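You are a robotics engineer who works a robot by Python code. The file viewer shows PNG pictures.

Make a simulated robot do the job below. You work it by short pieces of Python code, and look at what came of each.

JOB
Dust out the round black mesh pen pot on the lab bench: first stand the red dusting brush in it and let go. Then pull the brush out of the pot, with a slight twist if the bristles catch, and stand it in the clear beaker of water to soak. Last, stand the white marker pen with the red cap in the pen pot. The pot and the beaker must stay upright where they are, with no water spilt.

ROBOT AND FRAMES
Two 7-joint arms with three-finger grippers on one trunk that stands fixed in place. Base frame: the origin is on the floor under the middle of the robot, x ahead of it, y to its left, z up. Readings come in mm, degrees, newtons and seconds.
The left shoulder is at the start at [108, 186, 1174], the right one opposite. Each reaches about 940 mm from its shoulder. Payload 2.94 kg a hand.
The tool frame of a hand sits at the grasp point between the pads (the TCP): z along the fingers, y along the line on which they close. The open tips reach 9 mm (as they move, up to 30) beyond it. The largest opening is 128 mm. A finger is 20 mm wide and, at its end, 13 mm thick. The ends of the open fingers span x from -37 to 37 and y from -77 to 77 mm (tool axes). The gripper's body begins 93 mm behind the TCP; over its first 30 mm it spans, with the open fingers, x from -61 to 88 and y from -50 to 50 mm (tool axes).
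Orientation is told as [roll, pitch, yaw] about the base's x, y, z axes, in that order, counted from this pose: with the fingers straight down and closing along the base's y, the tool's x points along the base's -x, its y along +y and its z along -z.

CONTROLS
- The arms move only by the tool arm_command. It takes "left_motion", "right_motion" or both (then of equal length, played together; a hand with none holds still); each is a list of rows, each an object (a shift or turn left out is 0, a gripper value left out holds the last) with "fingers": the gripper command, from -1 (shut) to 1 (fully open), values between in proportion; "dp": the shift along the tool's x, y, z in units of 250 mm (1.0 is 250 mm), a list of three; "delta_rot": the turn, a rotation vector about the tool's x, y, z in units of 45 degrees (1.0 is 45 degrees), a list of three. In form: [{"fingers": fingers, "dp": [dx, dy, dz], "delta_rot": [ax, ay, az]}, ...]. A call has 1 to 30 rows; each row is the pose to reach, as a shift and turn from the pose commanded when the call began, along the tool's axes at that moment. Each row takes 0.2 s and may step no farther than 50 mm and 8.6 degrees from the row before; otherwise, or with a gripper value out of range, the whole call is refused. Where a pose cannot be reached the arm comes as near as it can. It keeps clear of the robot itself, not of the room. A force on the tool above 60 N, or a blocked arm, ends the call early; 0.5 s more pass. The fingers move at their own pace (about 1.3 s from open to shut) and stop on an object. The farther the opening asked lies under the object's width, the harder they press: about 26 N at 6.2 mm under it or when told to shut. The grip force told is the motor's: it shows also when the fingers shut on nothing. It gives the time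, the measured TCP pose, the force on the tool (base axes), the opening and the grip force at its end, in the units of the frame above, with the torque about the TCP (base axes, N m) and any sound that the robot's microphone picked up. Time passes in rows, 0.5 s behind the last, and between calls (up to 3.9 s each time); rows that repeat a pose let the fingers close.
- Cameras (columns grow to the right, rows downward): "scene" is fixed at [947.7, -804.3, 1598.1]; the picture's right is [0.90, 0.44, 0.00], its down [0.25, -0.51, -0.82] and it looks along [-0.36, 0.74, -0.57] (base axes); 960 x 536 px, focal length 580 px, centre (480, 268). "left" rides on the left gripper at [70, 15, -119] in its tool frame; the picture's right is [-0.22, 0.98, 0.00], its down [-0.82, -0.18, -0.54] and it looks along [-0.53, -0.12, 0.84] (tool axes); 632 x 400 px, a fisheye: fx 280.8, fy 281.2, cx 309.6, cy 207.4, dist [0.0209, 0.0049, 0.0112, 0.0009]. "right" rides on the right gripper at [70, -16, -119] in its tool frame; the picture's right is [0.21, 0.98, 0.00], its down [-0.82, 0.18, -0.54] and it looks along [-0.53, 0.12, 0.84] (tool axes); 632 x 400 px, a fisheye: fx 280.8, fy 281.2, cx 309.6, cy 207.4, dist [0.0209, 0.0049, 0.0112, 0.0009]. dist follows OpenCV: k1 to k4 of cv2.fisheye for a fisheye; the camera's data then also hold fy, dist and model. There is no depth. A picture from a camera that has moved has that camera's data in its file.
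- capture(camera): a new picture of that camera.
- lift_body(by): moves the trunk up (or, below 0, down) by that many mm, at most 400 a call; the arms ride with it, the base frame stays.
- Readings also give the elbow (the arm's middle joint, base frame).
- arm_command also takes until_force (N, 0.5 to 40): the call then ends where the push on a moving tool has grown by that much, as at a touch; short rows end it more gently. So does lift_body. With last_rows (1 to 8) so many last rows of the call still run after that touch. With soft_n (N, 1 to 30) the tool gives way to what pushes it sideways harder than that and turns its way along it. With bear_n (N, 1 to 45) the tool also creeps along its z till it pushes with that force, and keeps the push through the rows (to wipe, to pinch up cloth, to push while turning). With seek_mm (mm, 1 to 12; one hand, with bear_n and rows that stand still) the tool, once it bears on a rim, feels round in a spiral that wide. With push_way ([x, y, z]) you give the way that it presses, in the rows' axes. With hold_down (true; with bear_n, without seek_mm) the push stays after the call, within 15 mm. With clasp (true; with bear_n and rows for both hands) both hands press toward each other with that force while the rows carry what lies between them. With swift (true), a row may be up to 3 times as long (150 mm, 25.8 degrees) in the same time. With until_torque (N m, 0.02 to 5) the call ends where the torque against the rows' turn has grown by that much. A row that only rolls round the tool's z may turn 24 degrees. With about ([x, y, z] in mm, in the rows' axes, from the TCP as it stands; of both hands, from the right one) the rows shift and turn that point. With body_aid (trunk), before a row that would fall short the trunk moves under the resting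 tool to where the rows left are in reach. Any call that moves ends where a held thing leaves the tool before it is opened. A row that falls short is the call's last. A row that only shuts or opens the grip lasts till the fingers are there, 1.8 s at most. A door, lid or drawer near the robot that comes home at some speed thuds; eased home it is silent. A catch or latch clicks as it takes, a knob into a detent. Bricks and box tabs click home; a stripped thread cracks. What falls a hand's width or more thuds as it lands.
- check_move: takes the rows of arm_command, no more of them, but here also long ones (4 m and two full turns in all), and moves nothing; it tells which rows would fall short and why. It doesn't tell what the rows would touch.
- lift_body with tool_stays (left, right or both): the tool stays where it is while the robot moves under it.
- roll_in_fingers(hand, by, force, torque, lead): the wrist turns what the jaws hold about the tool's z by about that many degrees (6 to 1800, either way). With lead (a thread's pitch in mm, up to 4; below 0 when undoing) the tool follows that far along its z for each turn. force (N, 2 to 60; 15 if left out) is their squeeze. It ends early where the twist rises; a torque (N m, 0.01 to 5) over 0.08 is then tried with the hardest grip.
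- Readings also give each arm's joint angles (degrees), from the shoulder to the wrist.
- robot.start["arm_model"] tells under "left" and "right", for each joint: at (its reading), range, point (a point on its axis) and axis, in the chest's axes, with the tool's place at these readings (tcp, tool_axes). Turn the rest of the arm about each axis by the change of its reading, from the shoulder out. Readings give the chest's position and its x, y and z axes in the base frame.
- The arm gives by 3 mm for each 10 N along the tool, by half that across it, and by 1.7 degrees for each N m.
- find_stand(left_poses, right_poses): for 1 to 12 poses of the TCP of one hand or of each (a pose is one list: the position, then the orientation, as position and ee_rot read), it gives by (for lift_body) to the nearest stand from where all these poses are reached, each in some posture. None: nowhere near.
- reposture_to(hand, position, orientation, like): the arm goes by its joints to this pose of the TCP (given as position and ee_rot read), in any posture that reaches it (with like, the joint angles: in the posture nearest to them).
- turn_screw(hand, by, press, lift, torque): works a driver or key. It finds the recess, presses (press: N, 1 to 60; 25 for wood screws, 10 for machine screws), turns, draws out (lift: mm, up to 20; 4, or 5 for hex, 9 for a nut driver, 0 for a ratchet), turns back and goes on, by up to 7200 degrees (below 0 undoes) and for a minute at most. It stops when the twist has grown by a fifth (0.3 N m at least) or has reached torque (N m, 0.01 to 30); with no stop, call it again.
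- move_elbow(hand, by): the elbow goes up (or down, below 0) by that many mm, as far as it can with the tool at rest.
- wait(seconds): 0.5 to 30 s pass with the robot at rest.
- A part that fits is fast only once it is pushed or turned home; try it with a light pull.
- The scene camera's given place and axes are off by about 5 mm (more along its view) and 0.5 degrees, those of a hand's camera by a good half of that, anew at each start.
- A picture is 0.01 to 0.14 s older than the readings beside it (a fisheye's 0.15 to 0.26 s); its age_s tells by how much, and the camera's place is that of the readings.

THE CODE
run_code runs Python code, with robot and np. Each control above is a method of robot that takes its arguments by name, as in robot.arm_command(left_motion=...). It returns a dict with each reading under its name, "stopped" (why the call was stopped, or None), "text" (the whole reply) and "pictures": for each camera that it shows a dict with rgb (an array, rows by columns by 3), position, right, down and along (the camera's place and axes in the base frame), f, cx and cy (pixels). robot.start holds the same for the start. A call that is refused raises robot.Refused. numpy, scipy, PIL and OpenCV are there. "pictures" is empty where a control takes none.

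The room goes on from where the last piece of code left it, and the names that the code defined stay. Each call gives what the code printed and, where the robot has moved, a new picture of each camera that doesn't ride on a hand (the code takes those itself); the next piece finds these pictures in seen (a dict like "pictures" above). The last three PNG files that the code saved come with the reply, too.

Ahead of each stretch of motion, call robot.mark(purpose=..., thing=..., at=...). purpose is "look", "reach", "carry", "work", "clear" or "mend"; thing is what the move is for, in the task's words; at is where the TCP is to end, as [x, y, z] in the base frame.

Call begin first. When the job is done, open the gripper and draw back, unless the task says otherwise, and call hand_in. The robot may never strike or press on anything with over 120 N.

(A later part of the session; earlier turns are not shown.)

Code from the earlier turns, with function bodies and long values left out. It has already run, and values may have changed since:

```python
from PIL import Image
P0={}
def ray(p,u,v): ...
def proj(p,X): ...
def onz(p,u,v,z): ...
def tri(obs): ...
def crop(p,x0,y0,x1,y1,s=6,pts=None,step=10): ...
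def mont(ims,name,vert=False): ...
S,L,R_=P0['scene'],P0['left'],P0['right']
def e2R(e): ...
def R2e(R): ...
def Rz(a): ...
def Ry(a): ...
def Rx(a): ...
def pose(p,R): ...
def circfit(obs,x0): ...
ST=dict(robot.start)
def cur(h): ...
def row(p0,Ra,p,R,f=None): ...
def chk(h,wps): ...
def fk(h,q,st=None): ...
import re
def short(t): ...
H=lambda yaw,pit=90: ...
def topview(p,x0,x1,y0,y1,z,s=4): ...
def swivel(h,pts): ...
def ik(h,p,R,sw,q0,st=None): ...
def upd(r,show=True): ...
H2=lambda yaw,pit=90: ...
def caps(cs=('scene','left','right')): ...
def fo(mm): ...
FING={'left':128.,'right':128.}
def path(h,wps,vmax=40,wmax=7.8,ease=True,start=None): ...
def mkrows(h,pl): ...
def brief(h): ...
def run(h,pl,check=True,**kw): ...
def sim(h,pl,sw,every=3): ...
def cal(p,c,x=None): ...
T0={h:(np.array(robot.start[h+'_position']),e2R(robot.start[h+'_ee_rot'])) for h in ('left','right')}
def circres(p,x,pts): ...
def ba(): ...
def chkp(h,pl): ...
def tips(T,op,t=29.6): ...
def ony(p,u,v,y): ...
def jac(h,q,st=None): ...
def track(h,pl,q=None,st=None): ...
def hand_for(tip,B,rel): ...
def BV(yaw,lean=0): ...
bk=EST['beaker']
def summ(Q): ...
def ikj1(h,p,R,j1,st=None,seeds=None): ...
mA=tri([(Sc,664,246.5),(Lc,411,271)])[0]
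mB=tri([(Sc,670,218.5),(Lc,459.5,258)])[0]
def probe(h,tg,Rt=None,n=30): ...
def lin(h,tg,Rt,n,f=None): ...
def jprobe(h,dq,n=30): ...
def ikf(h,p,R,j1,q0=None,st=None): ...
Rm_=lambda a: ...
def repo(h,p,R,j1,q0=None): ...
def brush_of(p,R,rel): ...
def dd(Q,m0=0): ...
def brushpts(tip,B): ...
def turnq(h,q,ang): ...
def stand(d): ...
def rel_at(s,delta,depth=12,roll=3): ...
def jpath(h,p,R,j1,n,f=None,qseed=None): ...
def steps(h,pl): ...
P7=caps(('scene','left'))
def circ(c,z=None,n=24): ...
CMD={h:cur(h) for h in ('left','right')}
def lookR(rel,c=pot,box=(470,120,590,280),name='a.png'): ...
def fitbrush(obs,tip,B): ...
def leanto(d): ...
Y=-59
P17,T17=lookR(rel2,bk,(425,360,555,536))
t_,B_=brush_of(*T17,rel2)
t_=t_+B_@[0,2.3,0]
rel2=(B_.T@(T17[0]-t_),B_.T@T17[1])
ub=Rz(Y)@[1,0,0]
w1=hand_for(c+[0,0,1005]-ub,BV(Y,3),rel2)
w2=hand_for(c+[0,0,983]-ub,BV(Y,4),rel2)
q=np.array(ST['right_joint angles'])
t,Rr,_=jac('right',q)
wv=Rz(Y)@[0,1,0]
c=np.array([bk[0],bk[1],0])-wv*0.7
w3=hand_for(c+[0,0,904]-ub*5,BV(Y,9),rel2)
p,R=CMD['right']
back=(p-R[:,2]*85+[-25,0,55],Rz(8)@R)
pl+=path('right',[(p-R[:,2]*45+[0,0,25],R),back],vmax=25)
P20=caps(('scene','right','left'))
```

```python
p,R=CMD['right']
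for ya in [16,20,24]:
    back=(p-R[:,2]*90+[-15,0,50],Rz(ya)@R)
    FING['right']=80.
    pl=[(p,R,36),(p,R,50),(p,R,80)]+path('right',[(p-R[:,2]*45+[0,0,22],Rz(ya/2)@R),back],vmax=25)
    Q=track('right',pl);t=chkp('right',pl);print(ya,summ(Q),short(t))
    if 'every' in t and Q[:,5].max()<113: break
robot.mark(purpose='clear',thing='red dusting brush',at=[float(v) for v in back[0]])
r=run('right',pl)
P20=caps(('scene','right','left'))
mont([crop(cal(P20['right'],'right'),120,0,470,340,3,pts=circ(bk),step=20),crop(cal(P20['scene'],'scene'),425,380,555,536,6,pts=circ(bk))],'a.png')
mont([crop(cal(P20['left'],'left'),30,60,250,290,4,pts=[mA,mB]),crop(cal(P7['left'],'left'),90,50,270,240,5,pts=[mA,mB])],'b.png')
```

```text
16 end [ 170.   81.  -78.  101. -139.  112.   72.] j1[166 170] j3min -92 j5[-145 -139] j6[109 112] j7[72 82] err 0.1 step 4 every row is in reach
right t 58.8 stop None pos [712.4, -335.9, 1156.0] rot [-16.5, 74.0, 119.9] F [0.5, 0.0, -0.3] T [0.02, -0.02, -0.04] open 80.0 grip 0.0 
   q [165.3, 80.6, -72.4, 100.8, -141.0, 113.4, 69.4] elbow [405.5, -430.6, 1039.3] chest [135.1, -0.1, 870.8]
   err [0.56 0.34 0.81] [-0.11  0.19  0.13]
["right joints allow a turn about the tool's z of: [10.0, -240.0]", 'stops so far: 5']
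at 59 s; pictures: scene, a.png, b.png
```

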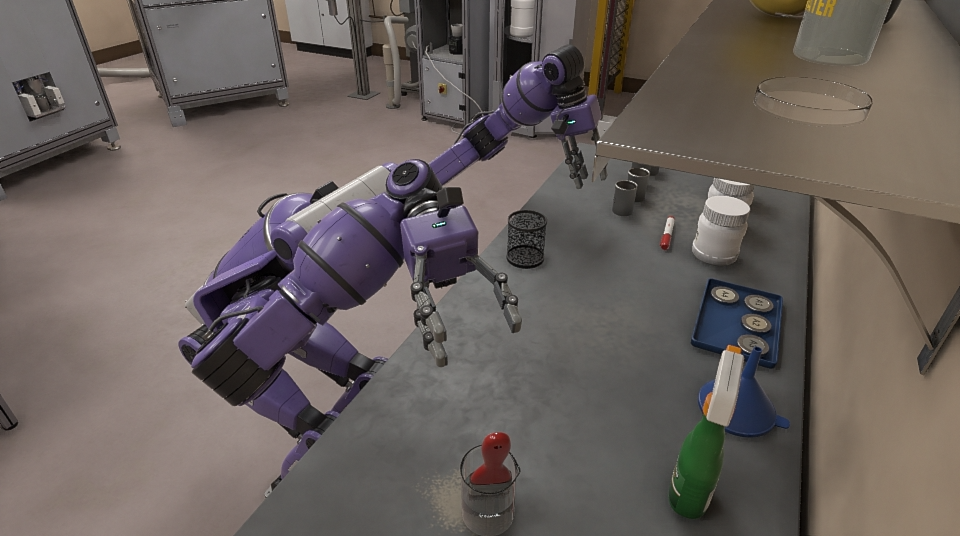

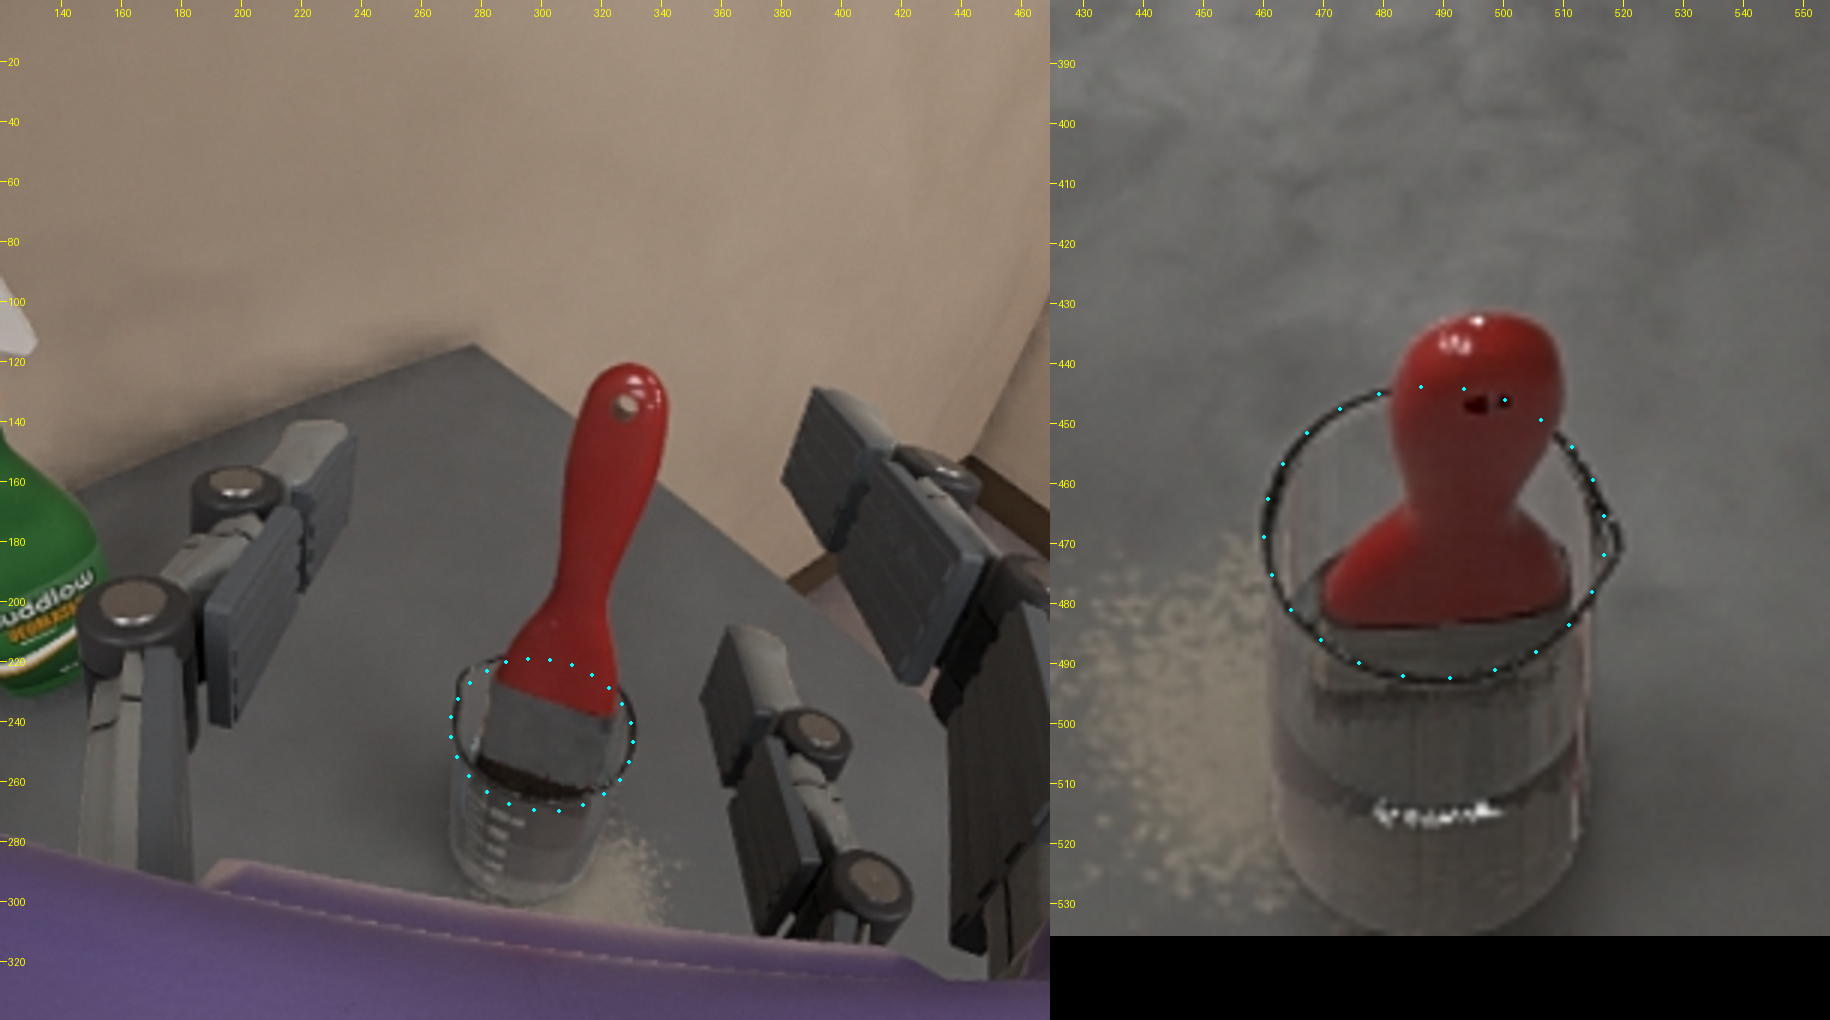

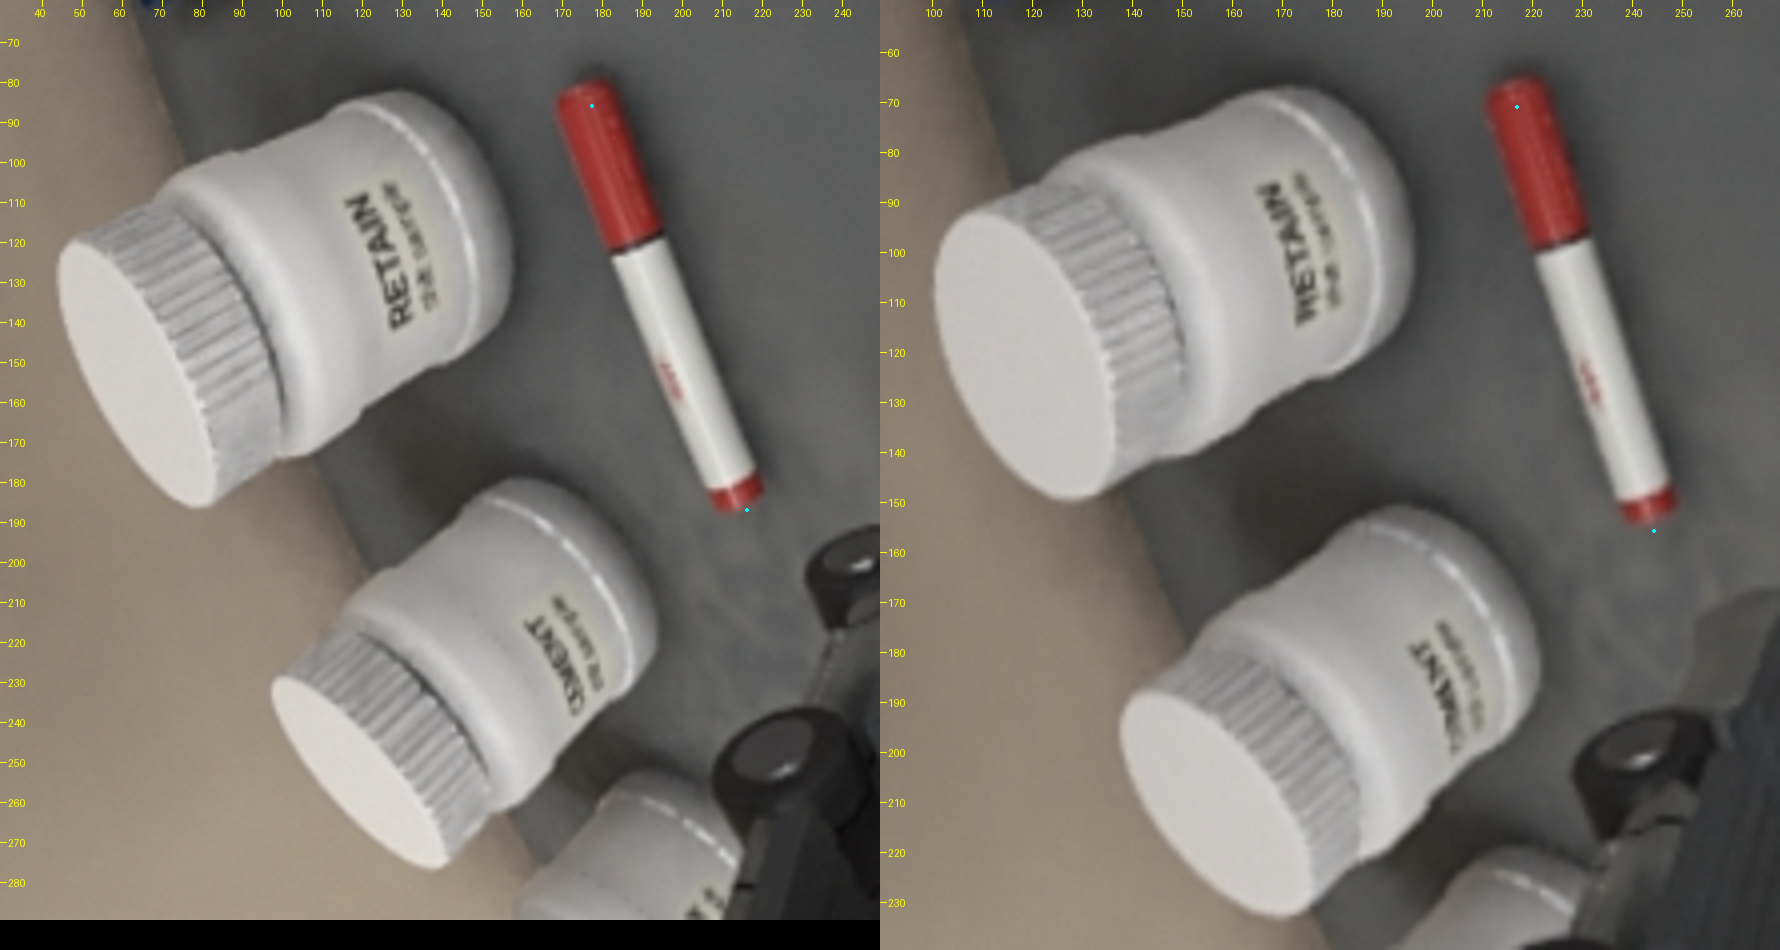

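```python
L20=cal(P20['left'],'left');L7=cal(P7['left'],'left');Sc=cal(S,'scene')
print(tri([(L20,175,80.5),(L7,216,65.5)]),tri([(L20,214.3,185.2),(L7,243.3,152.7)]))
print(tri([(L20,175,80.5),(L7,216,65.5),(Sc,664,246.5)]),tri([(L20,214.3,185.2),(L7,243.3,152.7),(Sc,670,218.5)]))
for z in [906,908]:
    print(z,[onz(L20,u,v,z).round(1) for u,v in [(175,80.5),(188.7,120.5),(214.3,185.2)]],[onz(L7,u,v,z).round(1) for u,v in [(216,65.5),(225.7,98.3),(243.3,152.7)]])
def width(p,a,b,z): 
    o,d1=ray(p,*a);_,d2=ray(p,*b);return np.linalg.norm(onz(p,*(np.array(a)+b)/2,z)-o)*np.arccos(d1@d2)
print('dia',width(L20,(176,105),(189.5,100.5),907),width(L20,(194,152),(206.8,146.8),907))
jar,e=circfit([(L20,[(44,127),(48,119.5),(62,128),(76,151),(83,178),(79,186),(62,173),(49,148)]),(L7,[(100,110),(110,91.7),(125,100),(136,125),(128,149.5),(110,139)]),(Sc,[(705.5,201),(749,209),(730,215)])],[950,385,1030,43]);print('jar lid',jar,e,'base front',onz(L20,157.5,125,903))
mA=onz(L20,175,80.5,907);mB=onz(L20,214.3,185.2,907);md=(mB-mA)/np.linalg.norm(mB-mA);myaw=np.degrees(np.arctan2(md[1],md[0]));print(myaw,np.linalg.norm(mB-mA))
q0=np.array(ST['left_joint angles']);off=jac('left',q0)[0]-cur('left')[0];print(q0,off)
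for d in [0,-30,-50,-70]:
  for j1 in [162,165]:
    for a in np.arange(8,20,.5):
        Rm=Rm_(a);pm=mA+md*30+[0,0,-4]-30*Rm[:,2]
        q,e=ikf('left',pm+off,Rm,j1,[j1,55,-110,30,120,-90,90],stand(d))
        if e<.3 and q[3]>20 and q[2]>-135: print(d,j1,a,q.round(0));break
```

```text
(array([838.53, 335.61, 916.61]), array([0.33, 0.33])) (array([828.53, 468.27, 916.91]), array([0.26, 0.26]))
(array([847.32, 336.38, 908.6 ]), array([0.08, 1.68, 1.74])) (array([836.48, 472.93, 907.78]), array([1.34, 0.52, 0.87]))
906 [array([850. , 336.6, 906. ]), array([846.9, 386.6, 906. ]), array([839.7, 475.6, 906. ])] [array([847.6, 335.7, 906. ]), array([844.3, 385.5, 906. ]), array([837.6, 473.2, 906. ])]
908 [array([847.9, 336.4, 908. ]), array([844.8, 386.1, 908. ]), array([837.6, 474.3, 908. ])] [array([845.9, 335.6, 908. ]), array([842.7, 385.1, 908. ]), array([836. , 472.3, 908. ])]
dia 16.50147466704281 16.87297406130922
jar lid [ 949.41  365.75 1023.57   43.52] 0.7458283856541243 base front [911.95 387.19 903.  ]
94.24547301969376 138.81288382648177
[ 168.7   94.4  -75.6   81.7   94.5 -115.2  117.1] [ 0.19  0.83 -0.77]
0 162 11.0 [ 162.   58. -107.   21.  109. -100.   90.]
0 165 11.0 [ 165.   57. -124.   21.  124.  -97.   88.]
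-30 162 10.0 [ 162.   56. -130.   23.  130.  -94.   88.]
-30 165 11.5 [ 165.   59. -131.   31.  130.  -90.   91.]
-50 162 10.5 [ 162.   58. -134.   29.  133.  -89.   90.]
-50 165 12.5 [ 165.   61. -134.   37.  132.  -85.   93.]
-70 162 12.0 [ 162.   61. -134.   37.  132.  -84.   93.]
-70 165 15.0 [ 165.   64. -134.   45.  129.  -79.   97.]
at 59 s; pictures: none, as the robot has not moved
```

```python
def toolcam(h):
    if h=='right': p=dict(P0['right']);T=T0['right']
    else: p=dict(P0['left']);T=T0['left']
    A=T[1].T
    p['position']=np.array([70,-16,-119.]) if h=='right' else np.array([70,15,-119.])
    for k in('right','down','along'): p[k]=A@p[k]
    return cal(p,h)
def onx(p,u,v,x):
    o,d=ray(p,u,v);return o+d*(x-o[0])/d[0]
tc=toolcam('right')
for op,uv in [(128,(405,231.5)),(80,(363,208)),(60,(347,203)),(52,(340.5,201.5)),(42.9,(333.5,199.7)),(29.8,(325,198.5))]: print(op,onx(tc,*uv,-17))
mA=np.array([847.5,336.2,907]);mB=np.array([837.3,473.7,907]);md=(mB-mA)/np.linalg.norm(mB-mA);myaw=np.degrees(np.arctan2(md[1],md[0]))
Rm=Rm_(11.5);pm=mA+md*30+[0,0,-4]-29*Rm[:,2];print(pm)
pl=path('left',[(pm+[-50,5,55],Rm_(17)),(pm+[-5,0,22],Rm_(13)),(pm,Rm)],vmax=20);Q=track('left',pl)
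for (p,_,_),q in zip(pl,Q): print(p.round(0),q.round(1))
```

```text
128 [-17.    65.23   8.8 ]
80 [-17.    40.62  26.84]
60 [-17.    30.17  29.19]
52 [-17.    25.89  29.48]
42.9 [-17.    21.32  30.03]
29.8 [-17.    15.75  29.49]
[839.51 365.69 931.42]
[ 653.  399. 1030.] [ 168.5   93.5  -75.8   80.5   94.2 -114.9  116.9    0.1]
[ 666.  395. 1028.] [ 167.9   91.8  -76.3   78.2   93.7 -114.1  116.1    0. ]
[ 685.  391. 1025.] [ 167.    89.3  -76.9   74.8   93.  -112.9  114.9    0. ]
[ 704.  386. 1020.] [ 166.1   86.8  -77.6   71.3   92.3 -111.7  113.6    0. ]
[ 722.  382. 1015.] [ 165.1   84.4  -78.2   67.7   91.8 -110.4  112.2    0. ]
[ 740.  379. 1008.] [ 164.2   81.9  -78.8   64.    91.2 -109.2  110.6    0.1]
[ 757.  376. 1001.] [ 163.2   79.4  -79.4   60.1   90.8 -108.   109.     0.1]
[774. 373. 994.] [ 162.2   76.8  -79.9   55.8   90.3 -106.8  107.1    0.1]
[791. 371. 986.] [ 161.4   73.9  -80.4   50.9   89.8 -105.8  104.8    0. ]
[809. 368. 977.] [ 160.6   69.6  -81.2   43.1   89.3 -105.3  101.2    0.2]
[826. 366. 965.] [ 159.7   64.6  -82.    33.9   88.7 -104.7   96.8    0. ]
[836. 366. 951.] [ 158.7   61.1  -82.6   27.1   88.5 -104.3   93.4    0.1]
[839. 366. 938.] [ 157.5   60.5  -82.6   26.1   88.7 -103.9   92.8    0. ]
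[840. 366. 931.] [ 156.8   60.7  -82.5   26.7   89.  -103.7   93.2    0. ]
at 59 s; pictures: none, as the robot has not moved
```

```python
robot.mark(purpose='reach',thing='white marker pen with the red cap',at=[float(v) for v in pm])
FING['left']=39.
r=run('left',path('left',[([775,372,1002],Rm_(17),32)],vmax=25))
q=np.array(ST['left_joint angles']);t,Rr,_=jac('left',q);off=t-cur('left')[0]
for j in [165,166,167,168,169]:
    qq=ikf('left',t,Rr,j)[0]
    pl=path('left',[(pm+[-5,0,22],Rm_(13)),(pm,Rm)],vmax=20)
    print(j,(fk('left',qq)[2][3]-fk('left',q)[2][3]).round(0),qq.round(0),track('left',[(p+off,R,f) for p,R,f in pl],qq)[:,0].round(1))
```

```text
left t 60.2 stop stopped in row 5 (left hand): the arm was blocked (arm near the robot's body); the commanded pose is now the measured one pos [698.1, 388.5, 1018.1] rot [-19.1, 0.4, 94.5] F [1.5, -0.3, -0.3] T [-0.01, -0.01, 0.04] open 35.2 grip 0.0 
   q [160.8, 87.2, -69.9, 72.3, 90.4, -113.9, 114.0] elbow [380.8, 460.4, 1016.0] chest [134.1, -1.0, 873.3]
   err [-76.9  16.5  16.1] [-0.24 -2.12  0.26]
["left joints allow a turn about the tool's z of: [280.0, -50.0]", 'stops so far: 6', "stopped in row 5 (left hand): the arm was blocked (arm near the robot's body); the commanded pose is now the measured one"]
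165 [-6.  1.  7.] [ 165.   88.  -76.   72.   93. -112.  114.] [164.8 164.4 163.7 163.  162.1 161.3 160.3 159.3 158.3 157.1 156.4]
166 [-8.  1.  9.] [ 166.   88.  -78.   72.   93. -112.  114.] [165.8 165.3 164.5 163.6 162.7 161.8 160.8 159.7 158.6 157.4 156.7]
167 [-9.  1. 11.] [ 167.   88.  -79.   72.   94. -111.  114.] [166.7 166.2 165.3 164.3 163.3 162.3 161.2 160.1 158.9 157.7 157. ]
168 [-11.   1.  12.] [ 168.   88.  -81.   72.   94. -111.  114.] [167.7 167.  166.  165.  163.9 162.8 161.6 160.4 159.2 158.  157.3]
169 [-12.   1.  14.] [ 169.   88.  -82.   72.   94. -110.  114.] [168.6 167.9 166.8 165.7 164.5 163.3 162.  160.8 159.5 158.3 157.6]
at 60 s; pictures: scene
```

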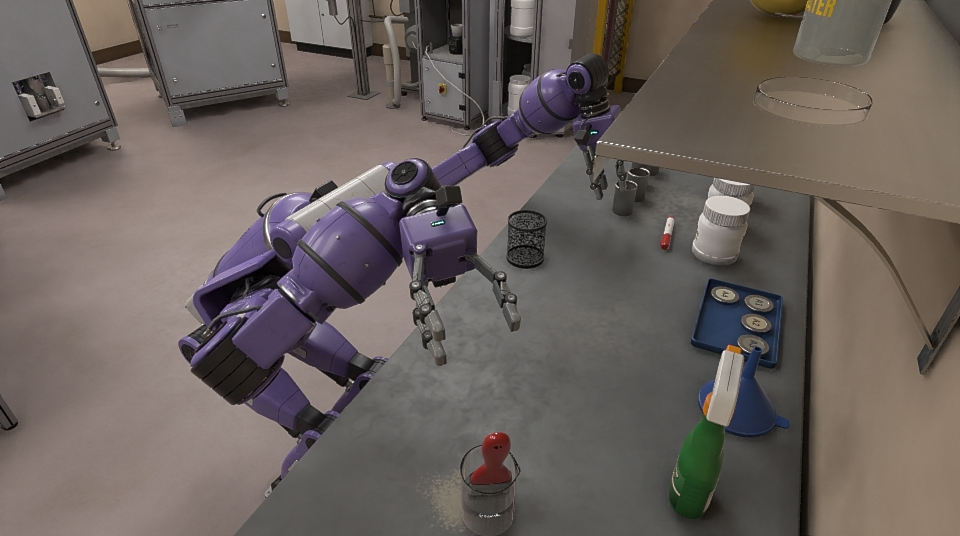

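```python
FING['left']=35.
for tg,a_ in [((785,370,1040),17),((785,370,1045),16),((780,370,1035),15),((790,368,1050),17),((780,370,1025),14),((775,370,1030),14)]:
    pl=path('left',[(tg,Rm_(a_))],vmax=30);Q=track('left',[(p+off,R,f) for p,R,f in pl]);print(tg,a_,Q[:,0].round(1),Q[-1].round(0),short(chkp('left',pl)))
    t,Rr,_=jac('left',Q[-1,:7])
    for j in [166,168]:
        qq=ikf('left',t,Rr,j,Q[-1,:7])[0]
        p2=path('left',[(pm+[-5,0,22],Rm_(13)),(pm,Rm)],vmax=20,start=(np.array(tg,float),Rm_(a_)))
        print('    ',j,(fk('left',qq)[2][3]-fk('left',Q[-1,:7])[2][3]).round(0),qq.round(0),track('left',[(p+off,R,f) for p,R,f in p2],qq)[:,0].round(1))
```

```text
(785, 370, 1040) 17 [161.  161.4 162.3 163.5 164.4 165. ] [ 165.   67.  -74.   38.   82. -112.   98.    0.] every row is in reach
     166 [-2.  0.  3.] [ 166.   67.  -77.   38.   84. -111.   98.] [165.6 164.7 163.3 161.8 160.3 158.8 157.2 156.1 155.6]
     168 [-6.  1.  8.] [ 168.   67.  -83.   38.   88. -110.   98.] [167.5 166.5 164.9 163.4 161.8 160.2 158.6 157.5 156.9]
(785, 370, 1045) 16 [161.1 161.7 162.8 164.2 165.4 166.2] [ 166.   64.  -75.   32.   81. -113.   95.    0.] every row is in reach
     166 [ 1. -0. -1.] [ 166.   64.  -74.   32.   80. -113.   95.] [165.5 164.6 163.1 161.5 159.9 158.1 156.4 155.3 154.7]
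     168 [-4.  1.  5.] [ 168.   65.  -81.   32.   85. -111.   96.] [167.5 166.4 164.8 163.2 161.5 159.7 158.  156.8 156.3]
(780, 370, 1035) 15 [161.  161.7 162.9 164.1 164.9] [ 165.   67.  -75.   37.   82. -113.   98.    0.] every row is in reach
     166 [-2.  1.  3.] [ 166.   67.  -78.   37.   85. -113.   98.] [165.6 164.8 163.4 162.1 160.6 159.  157.3 156.3 155.7]
     168 [-6.  1.  8.] [ 168.   67.  -84.   37.   89. -111.   98.] [167.5 166.5 165.  163.5 162.  160.3 158.7 157.6 157.1]
(790, 368, 1050) 17 [161.1 161.8 163.  164.5 165.9 166.8] [ 167.   63.  -75.   30.   80. -112.   94.    0.] every row is in reach
     166 [ 2. -1. -2.] [ 166.   63.  -72.   30.   78. -112.   94.] [165.5 164.4 162.8 161.1 159.4 157.6 155.8 154.7 154.2]
     168 [-2.  1.  3.] [ 168.   63.  -80.   30.   83. -111.   95.] [167.4 166.3 164.6 162.9 161.1 159.3 157.6 156.4 155.9]
(780, 370, 1025) 14 [160.9 161.3 162.2 163.2 163.8] [ 164.   67.  -75.   38.   83. -114.   98.    0.] every row is in reach
     166 [-4.  1.  6.] [ 166.   67.  -81.   38.   87. -112.   99.] [165.6 164.6 163.2 161.7 160.  158.2 157.1 156.5]
     168 [-8.  1. 12.] [ 168.   68.  -87.   38.   91. -110.   99.] [167.5 166.4 164.7 163.  161.3 159.6 158.4 157.8]
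(775, 370, 1030) 14 [161.  161.5 162.6 163.6 164.3] [ 164.   68.  -75.   39.   83. -114.   99.    0.] every row is in reach
     166 [-3.  1.  5.] [ 166.   68.  -80.   39.   86. -113.   99.] [165.6 164.6 163.2 161.6 159.8 157.9 156.7 156.1]
     168 [-7.  1. 10.] [ 168.   68.  -85.   39.   90. -111.   99.] [167.5 166.4 164.7 162.9 161.1 159.3 158.  157.4]
at 60 s; pictures: scene
```

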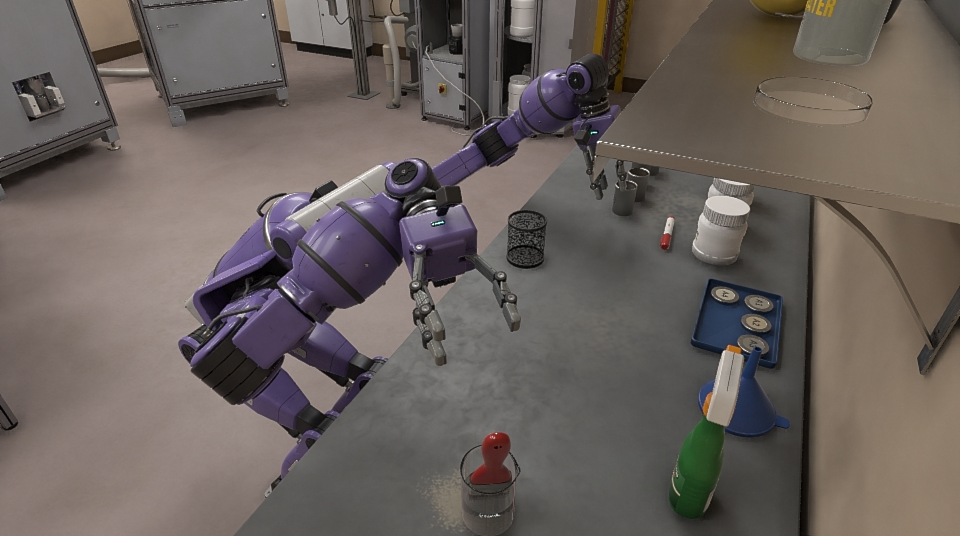

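```python
pl=path('left',[((745,378,1021),Rm_(15.5)),((798,368,1003),Rm_(13),32)],vmax=28);Q=track('left',[(p+off,R,f) for p,R,f in pl]);print(Q.round(1))
if Q[:,0].min()>160.8 and Q[-1,0]>161.8:
    r=run('left',pl)
    q=np.array(ST['left_joint angles']);t,Rr,_=jac('left',q);off=t-cur('left')[0]
    for j in [165,166,167,168,169]:
        qq=ikf('left',t,Rr,j)[0]
        pl=path('left',[(pm+[-5,0,22],Rm_(12.5)),(pm,Rm)],vmax=20)
        print(j,(fk('left',qq)[2][3]-fk('left',q)[2][3]).round(0),qq.round(0),track('left',[(p+off,R,f) for p,R,f in pl],qq)[:,0].round(1))
    P21=caps(('scene','left'));T21=cur('left')
    mont([crop(cal(P21['left'],'left'),100,0,470,400,3,pts=[mA,mB,mA+md*50]+tips(T21,ST['left_opening']),step=20),crop(cal(P21['scene'],'scene'),600,130,760,280,6,pts=tips(T21,ST['left_opening']))],'a.png')
```

```text
[[ 161.    85.3  -70.3   69.4   89.7 -114.2  112.8    0. ]
 [ 161.4   81.6  -71.2   63.5   88.3 -114.5  110.3    0. ]
 [ 162.1   75.8  -72.7   53.7   86.1 -114.5  105.8    0.1]
 [ 162.1   70.5  -74.    44.3   84.3 -113.3  101.5    0. ]
 [ 161.9   66.7  -75.    37.4   83.3 -112.1   98.2    0.1]
 [ 161.8   64.6  -75.5   33.4   82.7 -111.5   96.2    0.1]]
left t 61.9 stop None pos [797.4, 368.9, 1003.1] rot [-13.0, 0.0, 94.2] F [-0.8, 0.2, 0.1] T [0.01, -0.04, 0.01] open 32.4 grip 0.1 
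   q [160.9, 65.1, -73.0, 34.6, 81.2, -112.1, 96.7] elbow [464.1, 352.0, 1045.6] chest [133.9, -0.8, 873.3]
   err [-0.6  0.9  0.1] [ 0.   -0.   -0.04]
["left joints allow a turn about the tool's z of: [270.0, -70.0]", 'stops so far: 6']
165 [-8.  1. 12.] [ 165.   66.  -86.   35.   91. -109.   97.] [164.5 163.6 162.2 160.6 159.1 158.  157.4]
166 [-9.  1. 14.] [ 166.   66.  -89.   35.   93. -108.   97.] [165.5 164.5 162.9 161.4 159.8 158.7 158.2]
167 [-11.   1.  17.] [ 167.   66.  -92.   35.   95. -107.   97.] [166.4 165.3 163.7 162.1 160.5 159.5 158.9]
168 [-13.   0.  20.] [ 168.   66.  -95.   35.   98. -107.   97.] [167.4 166.2 164.4 162.8 161.3 160.2 159.7]
169 [-14.  -0.  23.] [ 169.   66.  -98.   35.  100. -106.   97.] [168.3 167.  165.2 163.5 162.  161.  160.5]
at 62 s; pictures: scene
```

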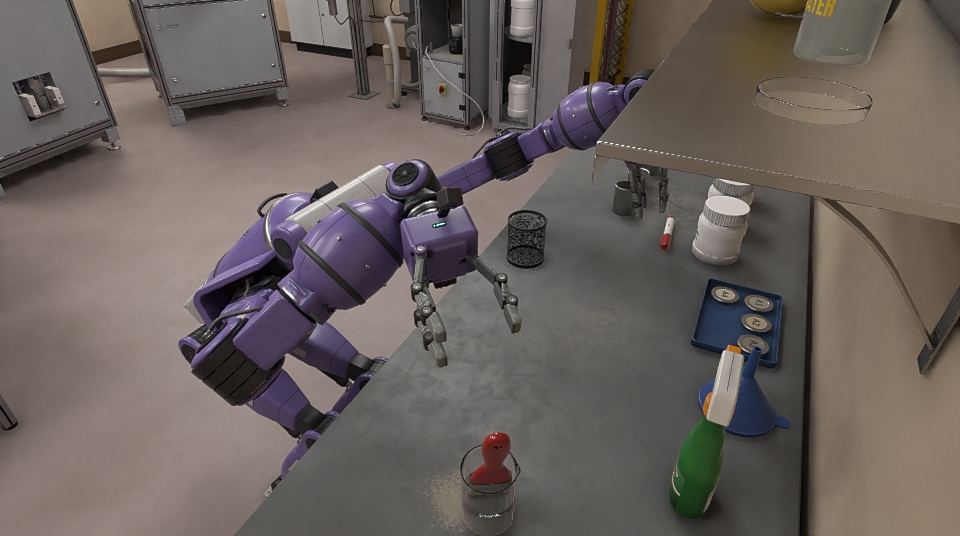

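View /workdir/runs/start0/a.png

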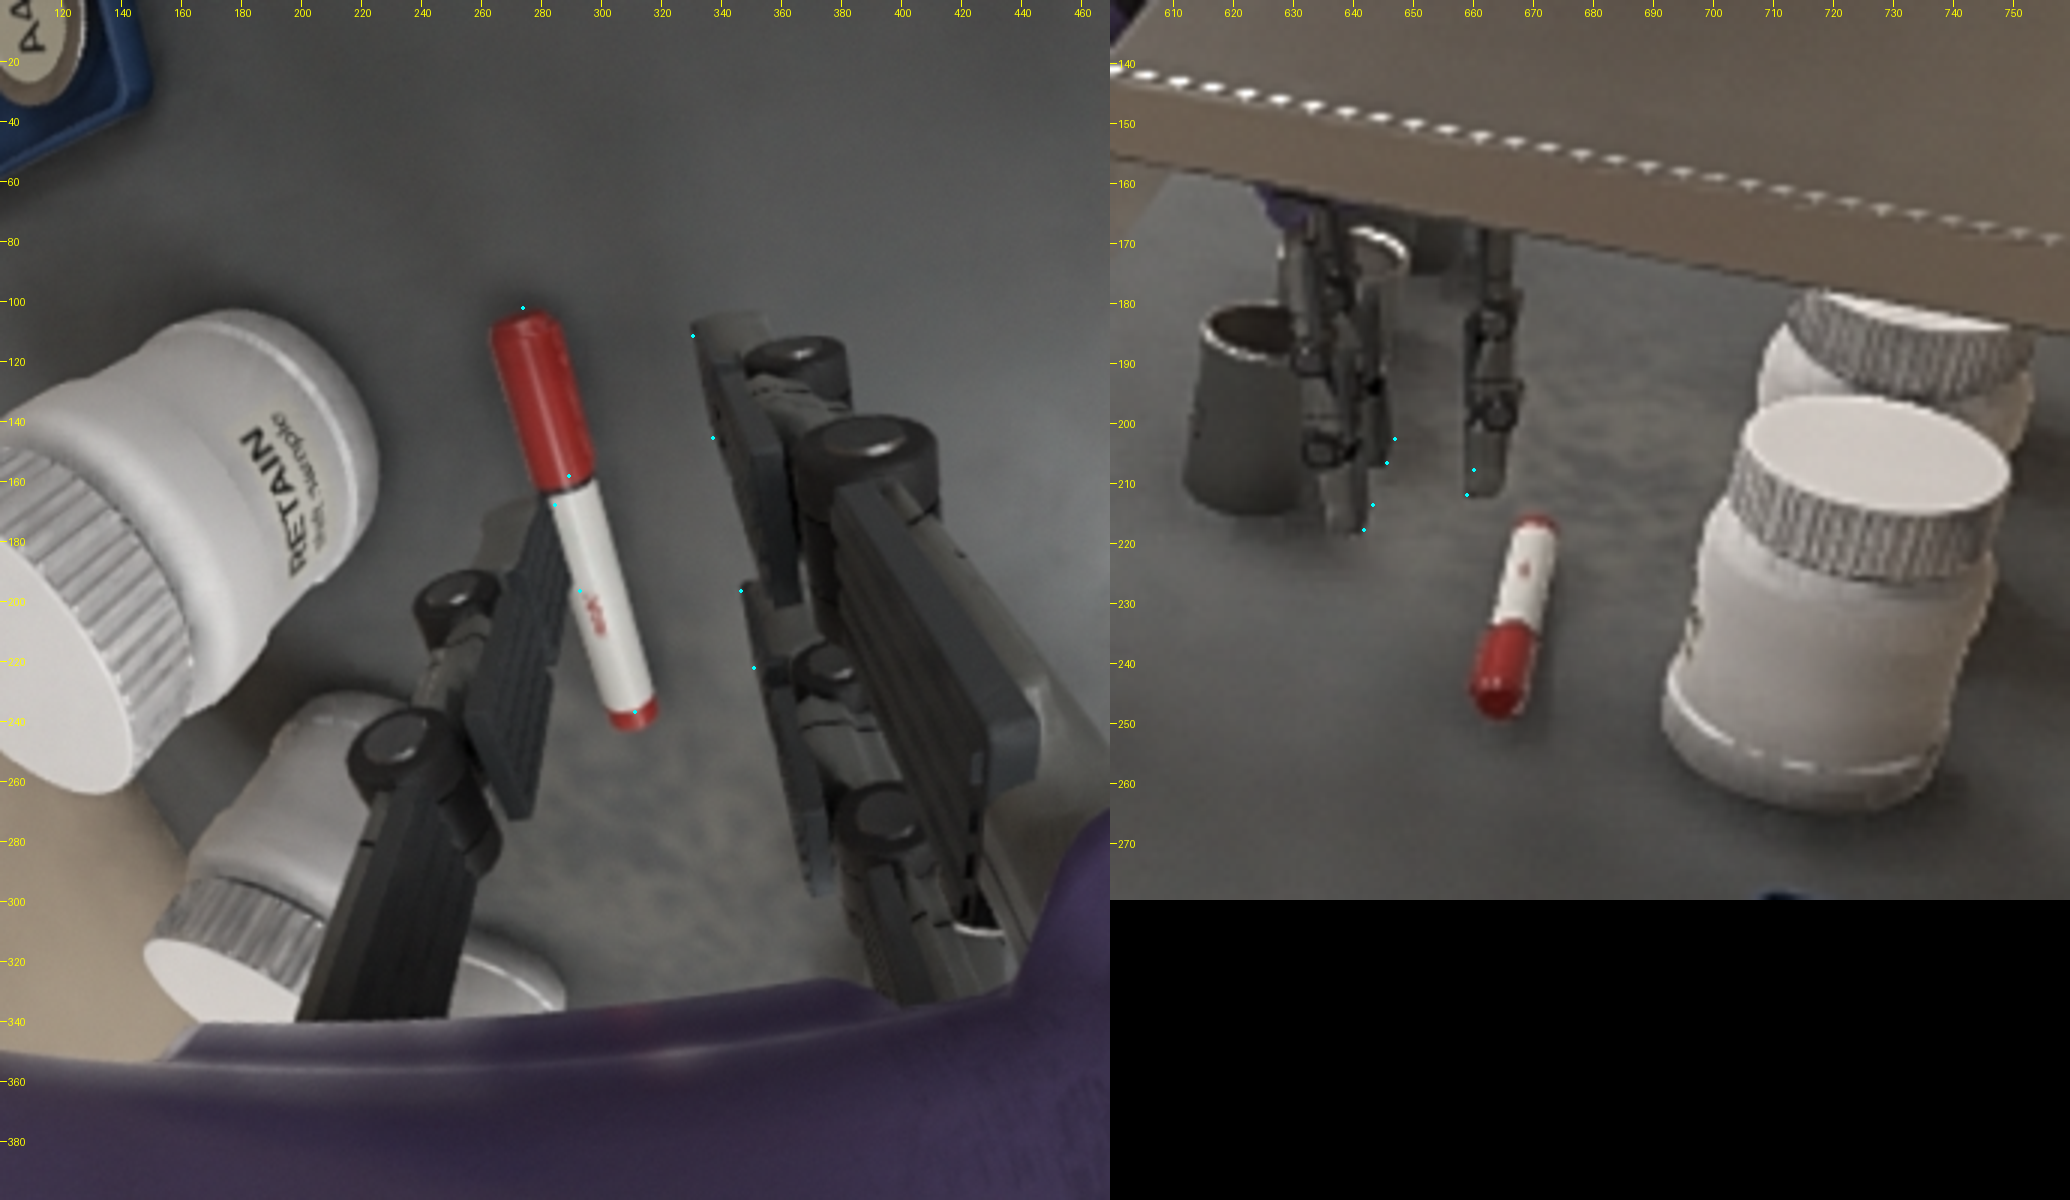

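```python
Rm=Rm_(11.5);pm=mA+md*31+[0,0,-4]-29*Rm[:,2]
r=upd(robot.move_elbow(hand='left',by=23),False);brief('left')
q=np.array(ST['left_joint angles']);off=jac('left',q)[0]-cur('left')[0]
pl=lin('left',pm+[-5,0,24],Rm_(12),4);Q=track('left',[(p+off,R,f) for p,R,f in pl]);print(Q.round(1),chkp('left',pl))
```

```text
left t 63.0 stop None pos [798.1, 368.1, 1003.8] rot [-13.0, 0.0, 94.2] F [-0.6, -0.7, -0.4] T [-0.01, 0.01, 0.0] open 32.4 grip 0.0 
   q [169.3, 65.1, -98.9, 34.0, 100.5, -105.7, 96.3] elbow [449.0, 346.0, 1069.0] chest [135.1, -0.5, 871.9]
[[ 167.7   64.1  -98.9   32.4  100.8 -104.7   95.6    0. ]
 [ 166.1   62.8  -98.9   30.   101.  -103.8   94.4    0. ]
 [ 164.4   61.1  -98.8   26.8  101.2 -102.9   92.8    0. ]
 [ 162.7   58.9  -98.8   22.6  101.4 -102.3   90.7    0.1]] left hand would fall short: row 3, 4 (row 3: the arm would meet the robot's body; short by 14.0 mm and 0.0 degrees; the last pose is in reach with the trunk moved by 150.0 mm; with body_aid the robot looks for a place from which the rows are in reach)
at 63 s; pictures: scene
```

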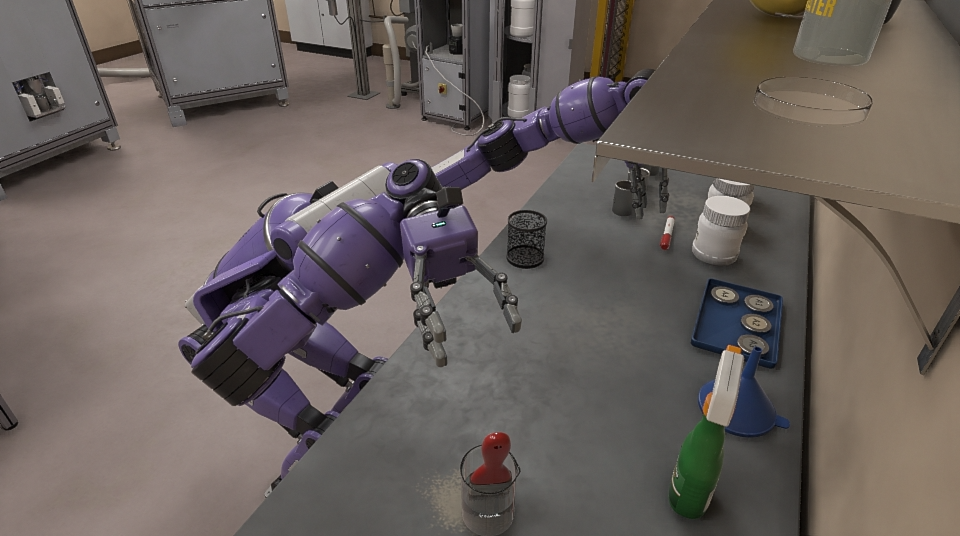

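```python
p,R=CMD['left'];hv=pm+[-5,0,24]
for n in [1,2,3,4,8,16]:
    out=[]
    for s in [.4,.5,.6,.7,.8,1]:
        t=chkp('left',lin('left',p+(hv-p)*s,Rm_(13-s),n));out.append('ok' if 'every' in t else re.search(r'\(row (\d+)',t).group(1)+':'+re.search(r'short by ([\d.]+)',t).group(1))
    print(n,out)
```

```text
1 ['ok', 'ok', '1:9.0', '1:10.0', '1:21.0', '1:29.0']
2 ['ok', 'ok', '2:9.0', '2:10.0', '2:21.0', '2:29.0']
3 ['ok', 'ok', '3:11.0', '3:7.0', '3:17.0', '2:9.0']
4 ['ok', 'ok', 'ok', '3:6.0', '3:11.0', '3:14.0']
8 ['ok', 'ok', 'ok', 'ok', '7:5.0', '6:7.0']
16 ['ok', 'ok', 'ok', 'ok', 'ok', '15:4.0']
at 63 s; pictures: scene
```

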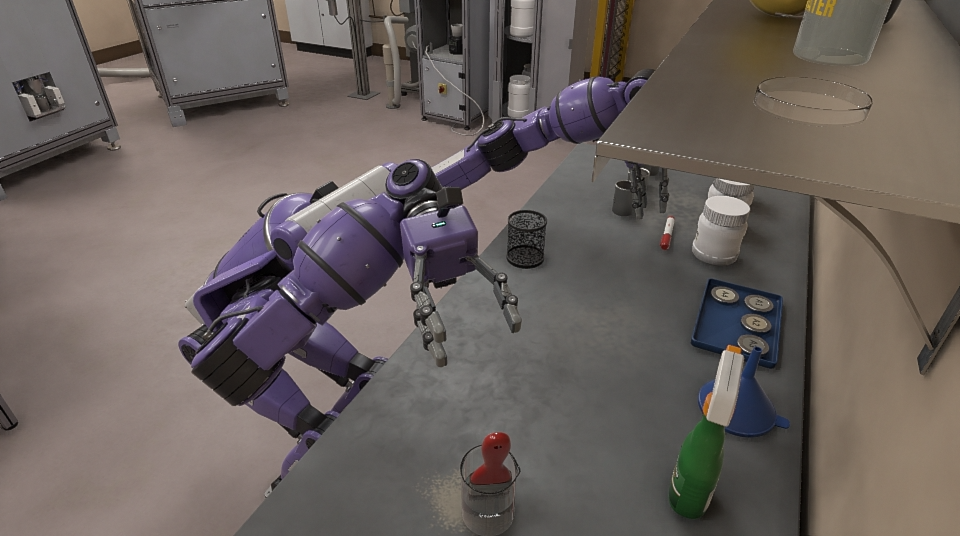

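```python
r=run('left',lin('left',p+(hv-p)*.48,Rm_(12.5),2),until_force=5)
```

```text
left t 64.7 stop None pos [817.2, 367.3, 982.1] rot [-12.4, 0.2, 94.0] F [0.3, 0.3, 0.2] T [-0.01, 0.04, 0.01] open 32.4 grip 0.1 
   q [165.8, 62.1, -98.0, 28.3, 100.4, -104.2, 93.4] elbow [469.0, 332.3, 1056.2] chest [135.3, -0.5, 871.9]
   err [ 1.71 -0.07  1.94] [-0.21  0.09 -0.24]
["left joints allow a turn about the tool's z of: [260.0, -80.0]", 'stops so far: 6']
at 65 s; pictures: scene
```

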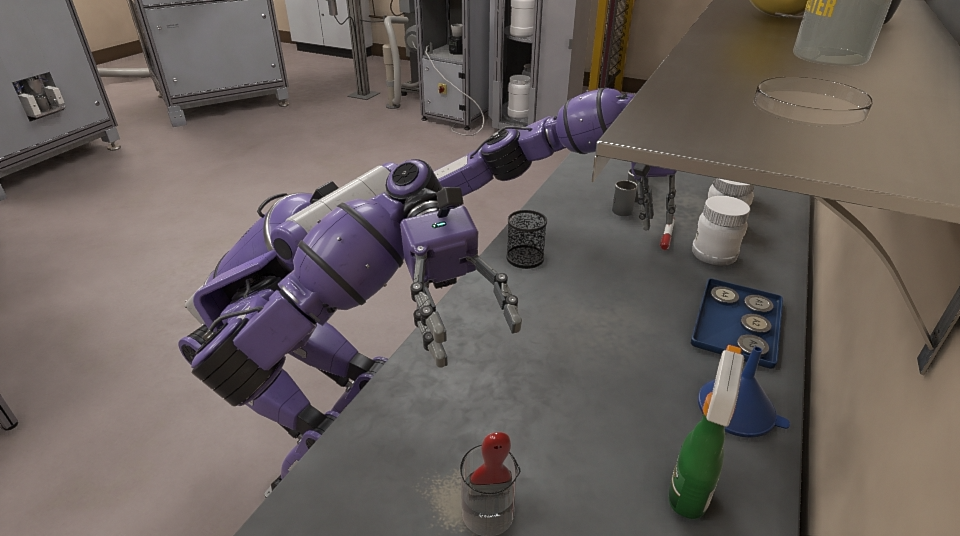

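```python
p,R=CMD['left']
for n in [1,2,4]:
    out=[]
    for s in [.4,.6,.8,1]:
        t=chkp('left',lin('left',p+(hv-p)*s,Rm_(12.5-.5*s),n));out.append('ok' if 'every' in t else re.search(r'\(row (\d+)',t).group(1)+':'+re.search(r'short by ([\d.]+)',t).group(1))
    print(n,out)
r=run('left',lin('left',hv,Rm_(12),2),until_force=5)
def lookL(extra,box=(600,150,760,280),name='a.png'):
    P=caps(('scene','left'));T=cur('left')
    mont([crop(cal(P['left'],'left'),150,0,470,350,3,pts=extra+tips(T,ST['left_opening']),step=20),crop(cal(P['scene'],'scene'),*box,6,pts=extra+tips(T,ST['left_opening']))],name)
    return P,T
P22,T22=lookL([mA,mB,mA+md*50],name='e.png')
```

```text
1 ['ok', 'ok', 'ok', 'ok']
2 ['ok', 'ok', 'ok', 'ok']
4 ['ok', 'ok', 'ok', 'ok']
left t 66.9 stop None pos [835.7, 364.7, 956.6] rot [-11.8, 0.0, 94.2] F [-0.8, -0.6, 0.1] T [0.02, 0.0, -0.02] open 32.4 grip 0.1 
   q [163.7, 56.8, -107.4, 19.1, 108.8, -101.4, 88.6] elbow [488.7, 302.9, 1049.0] chest [133.4, 0.2, 873.9]
   err [ 1.26 -1.99  1.18] [-0.01  0.2  -0.04]
["left joints allow a turn about the tool's z of: [260.0, -80.0]", 'stops so far: 6']
at 67 s; pictures: scene, e.png
```

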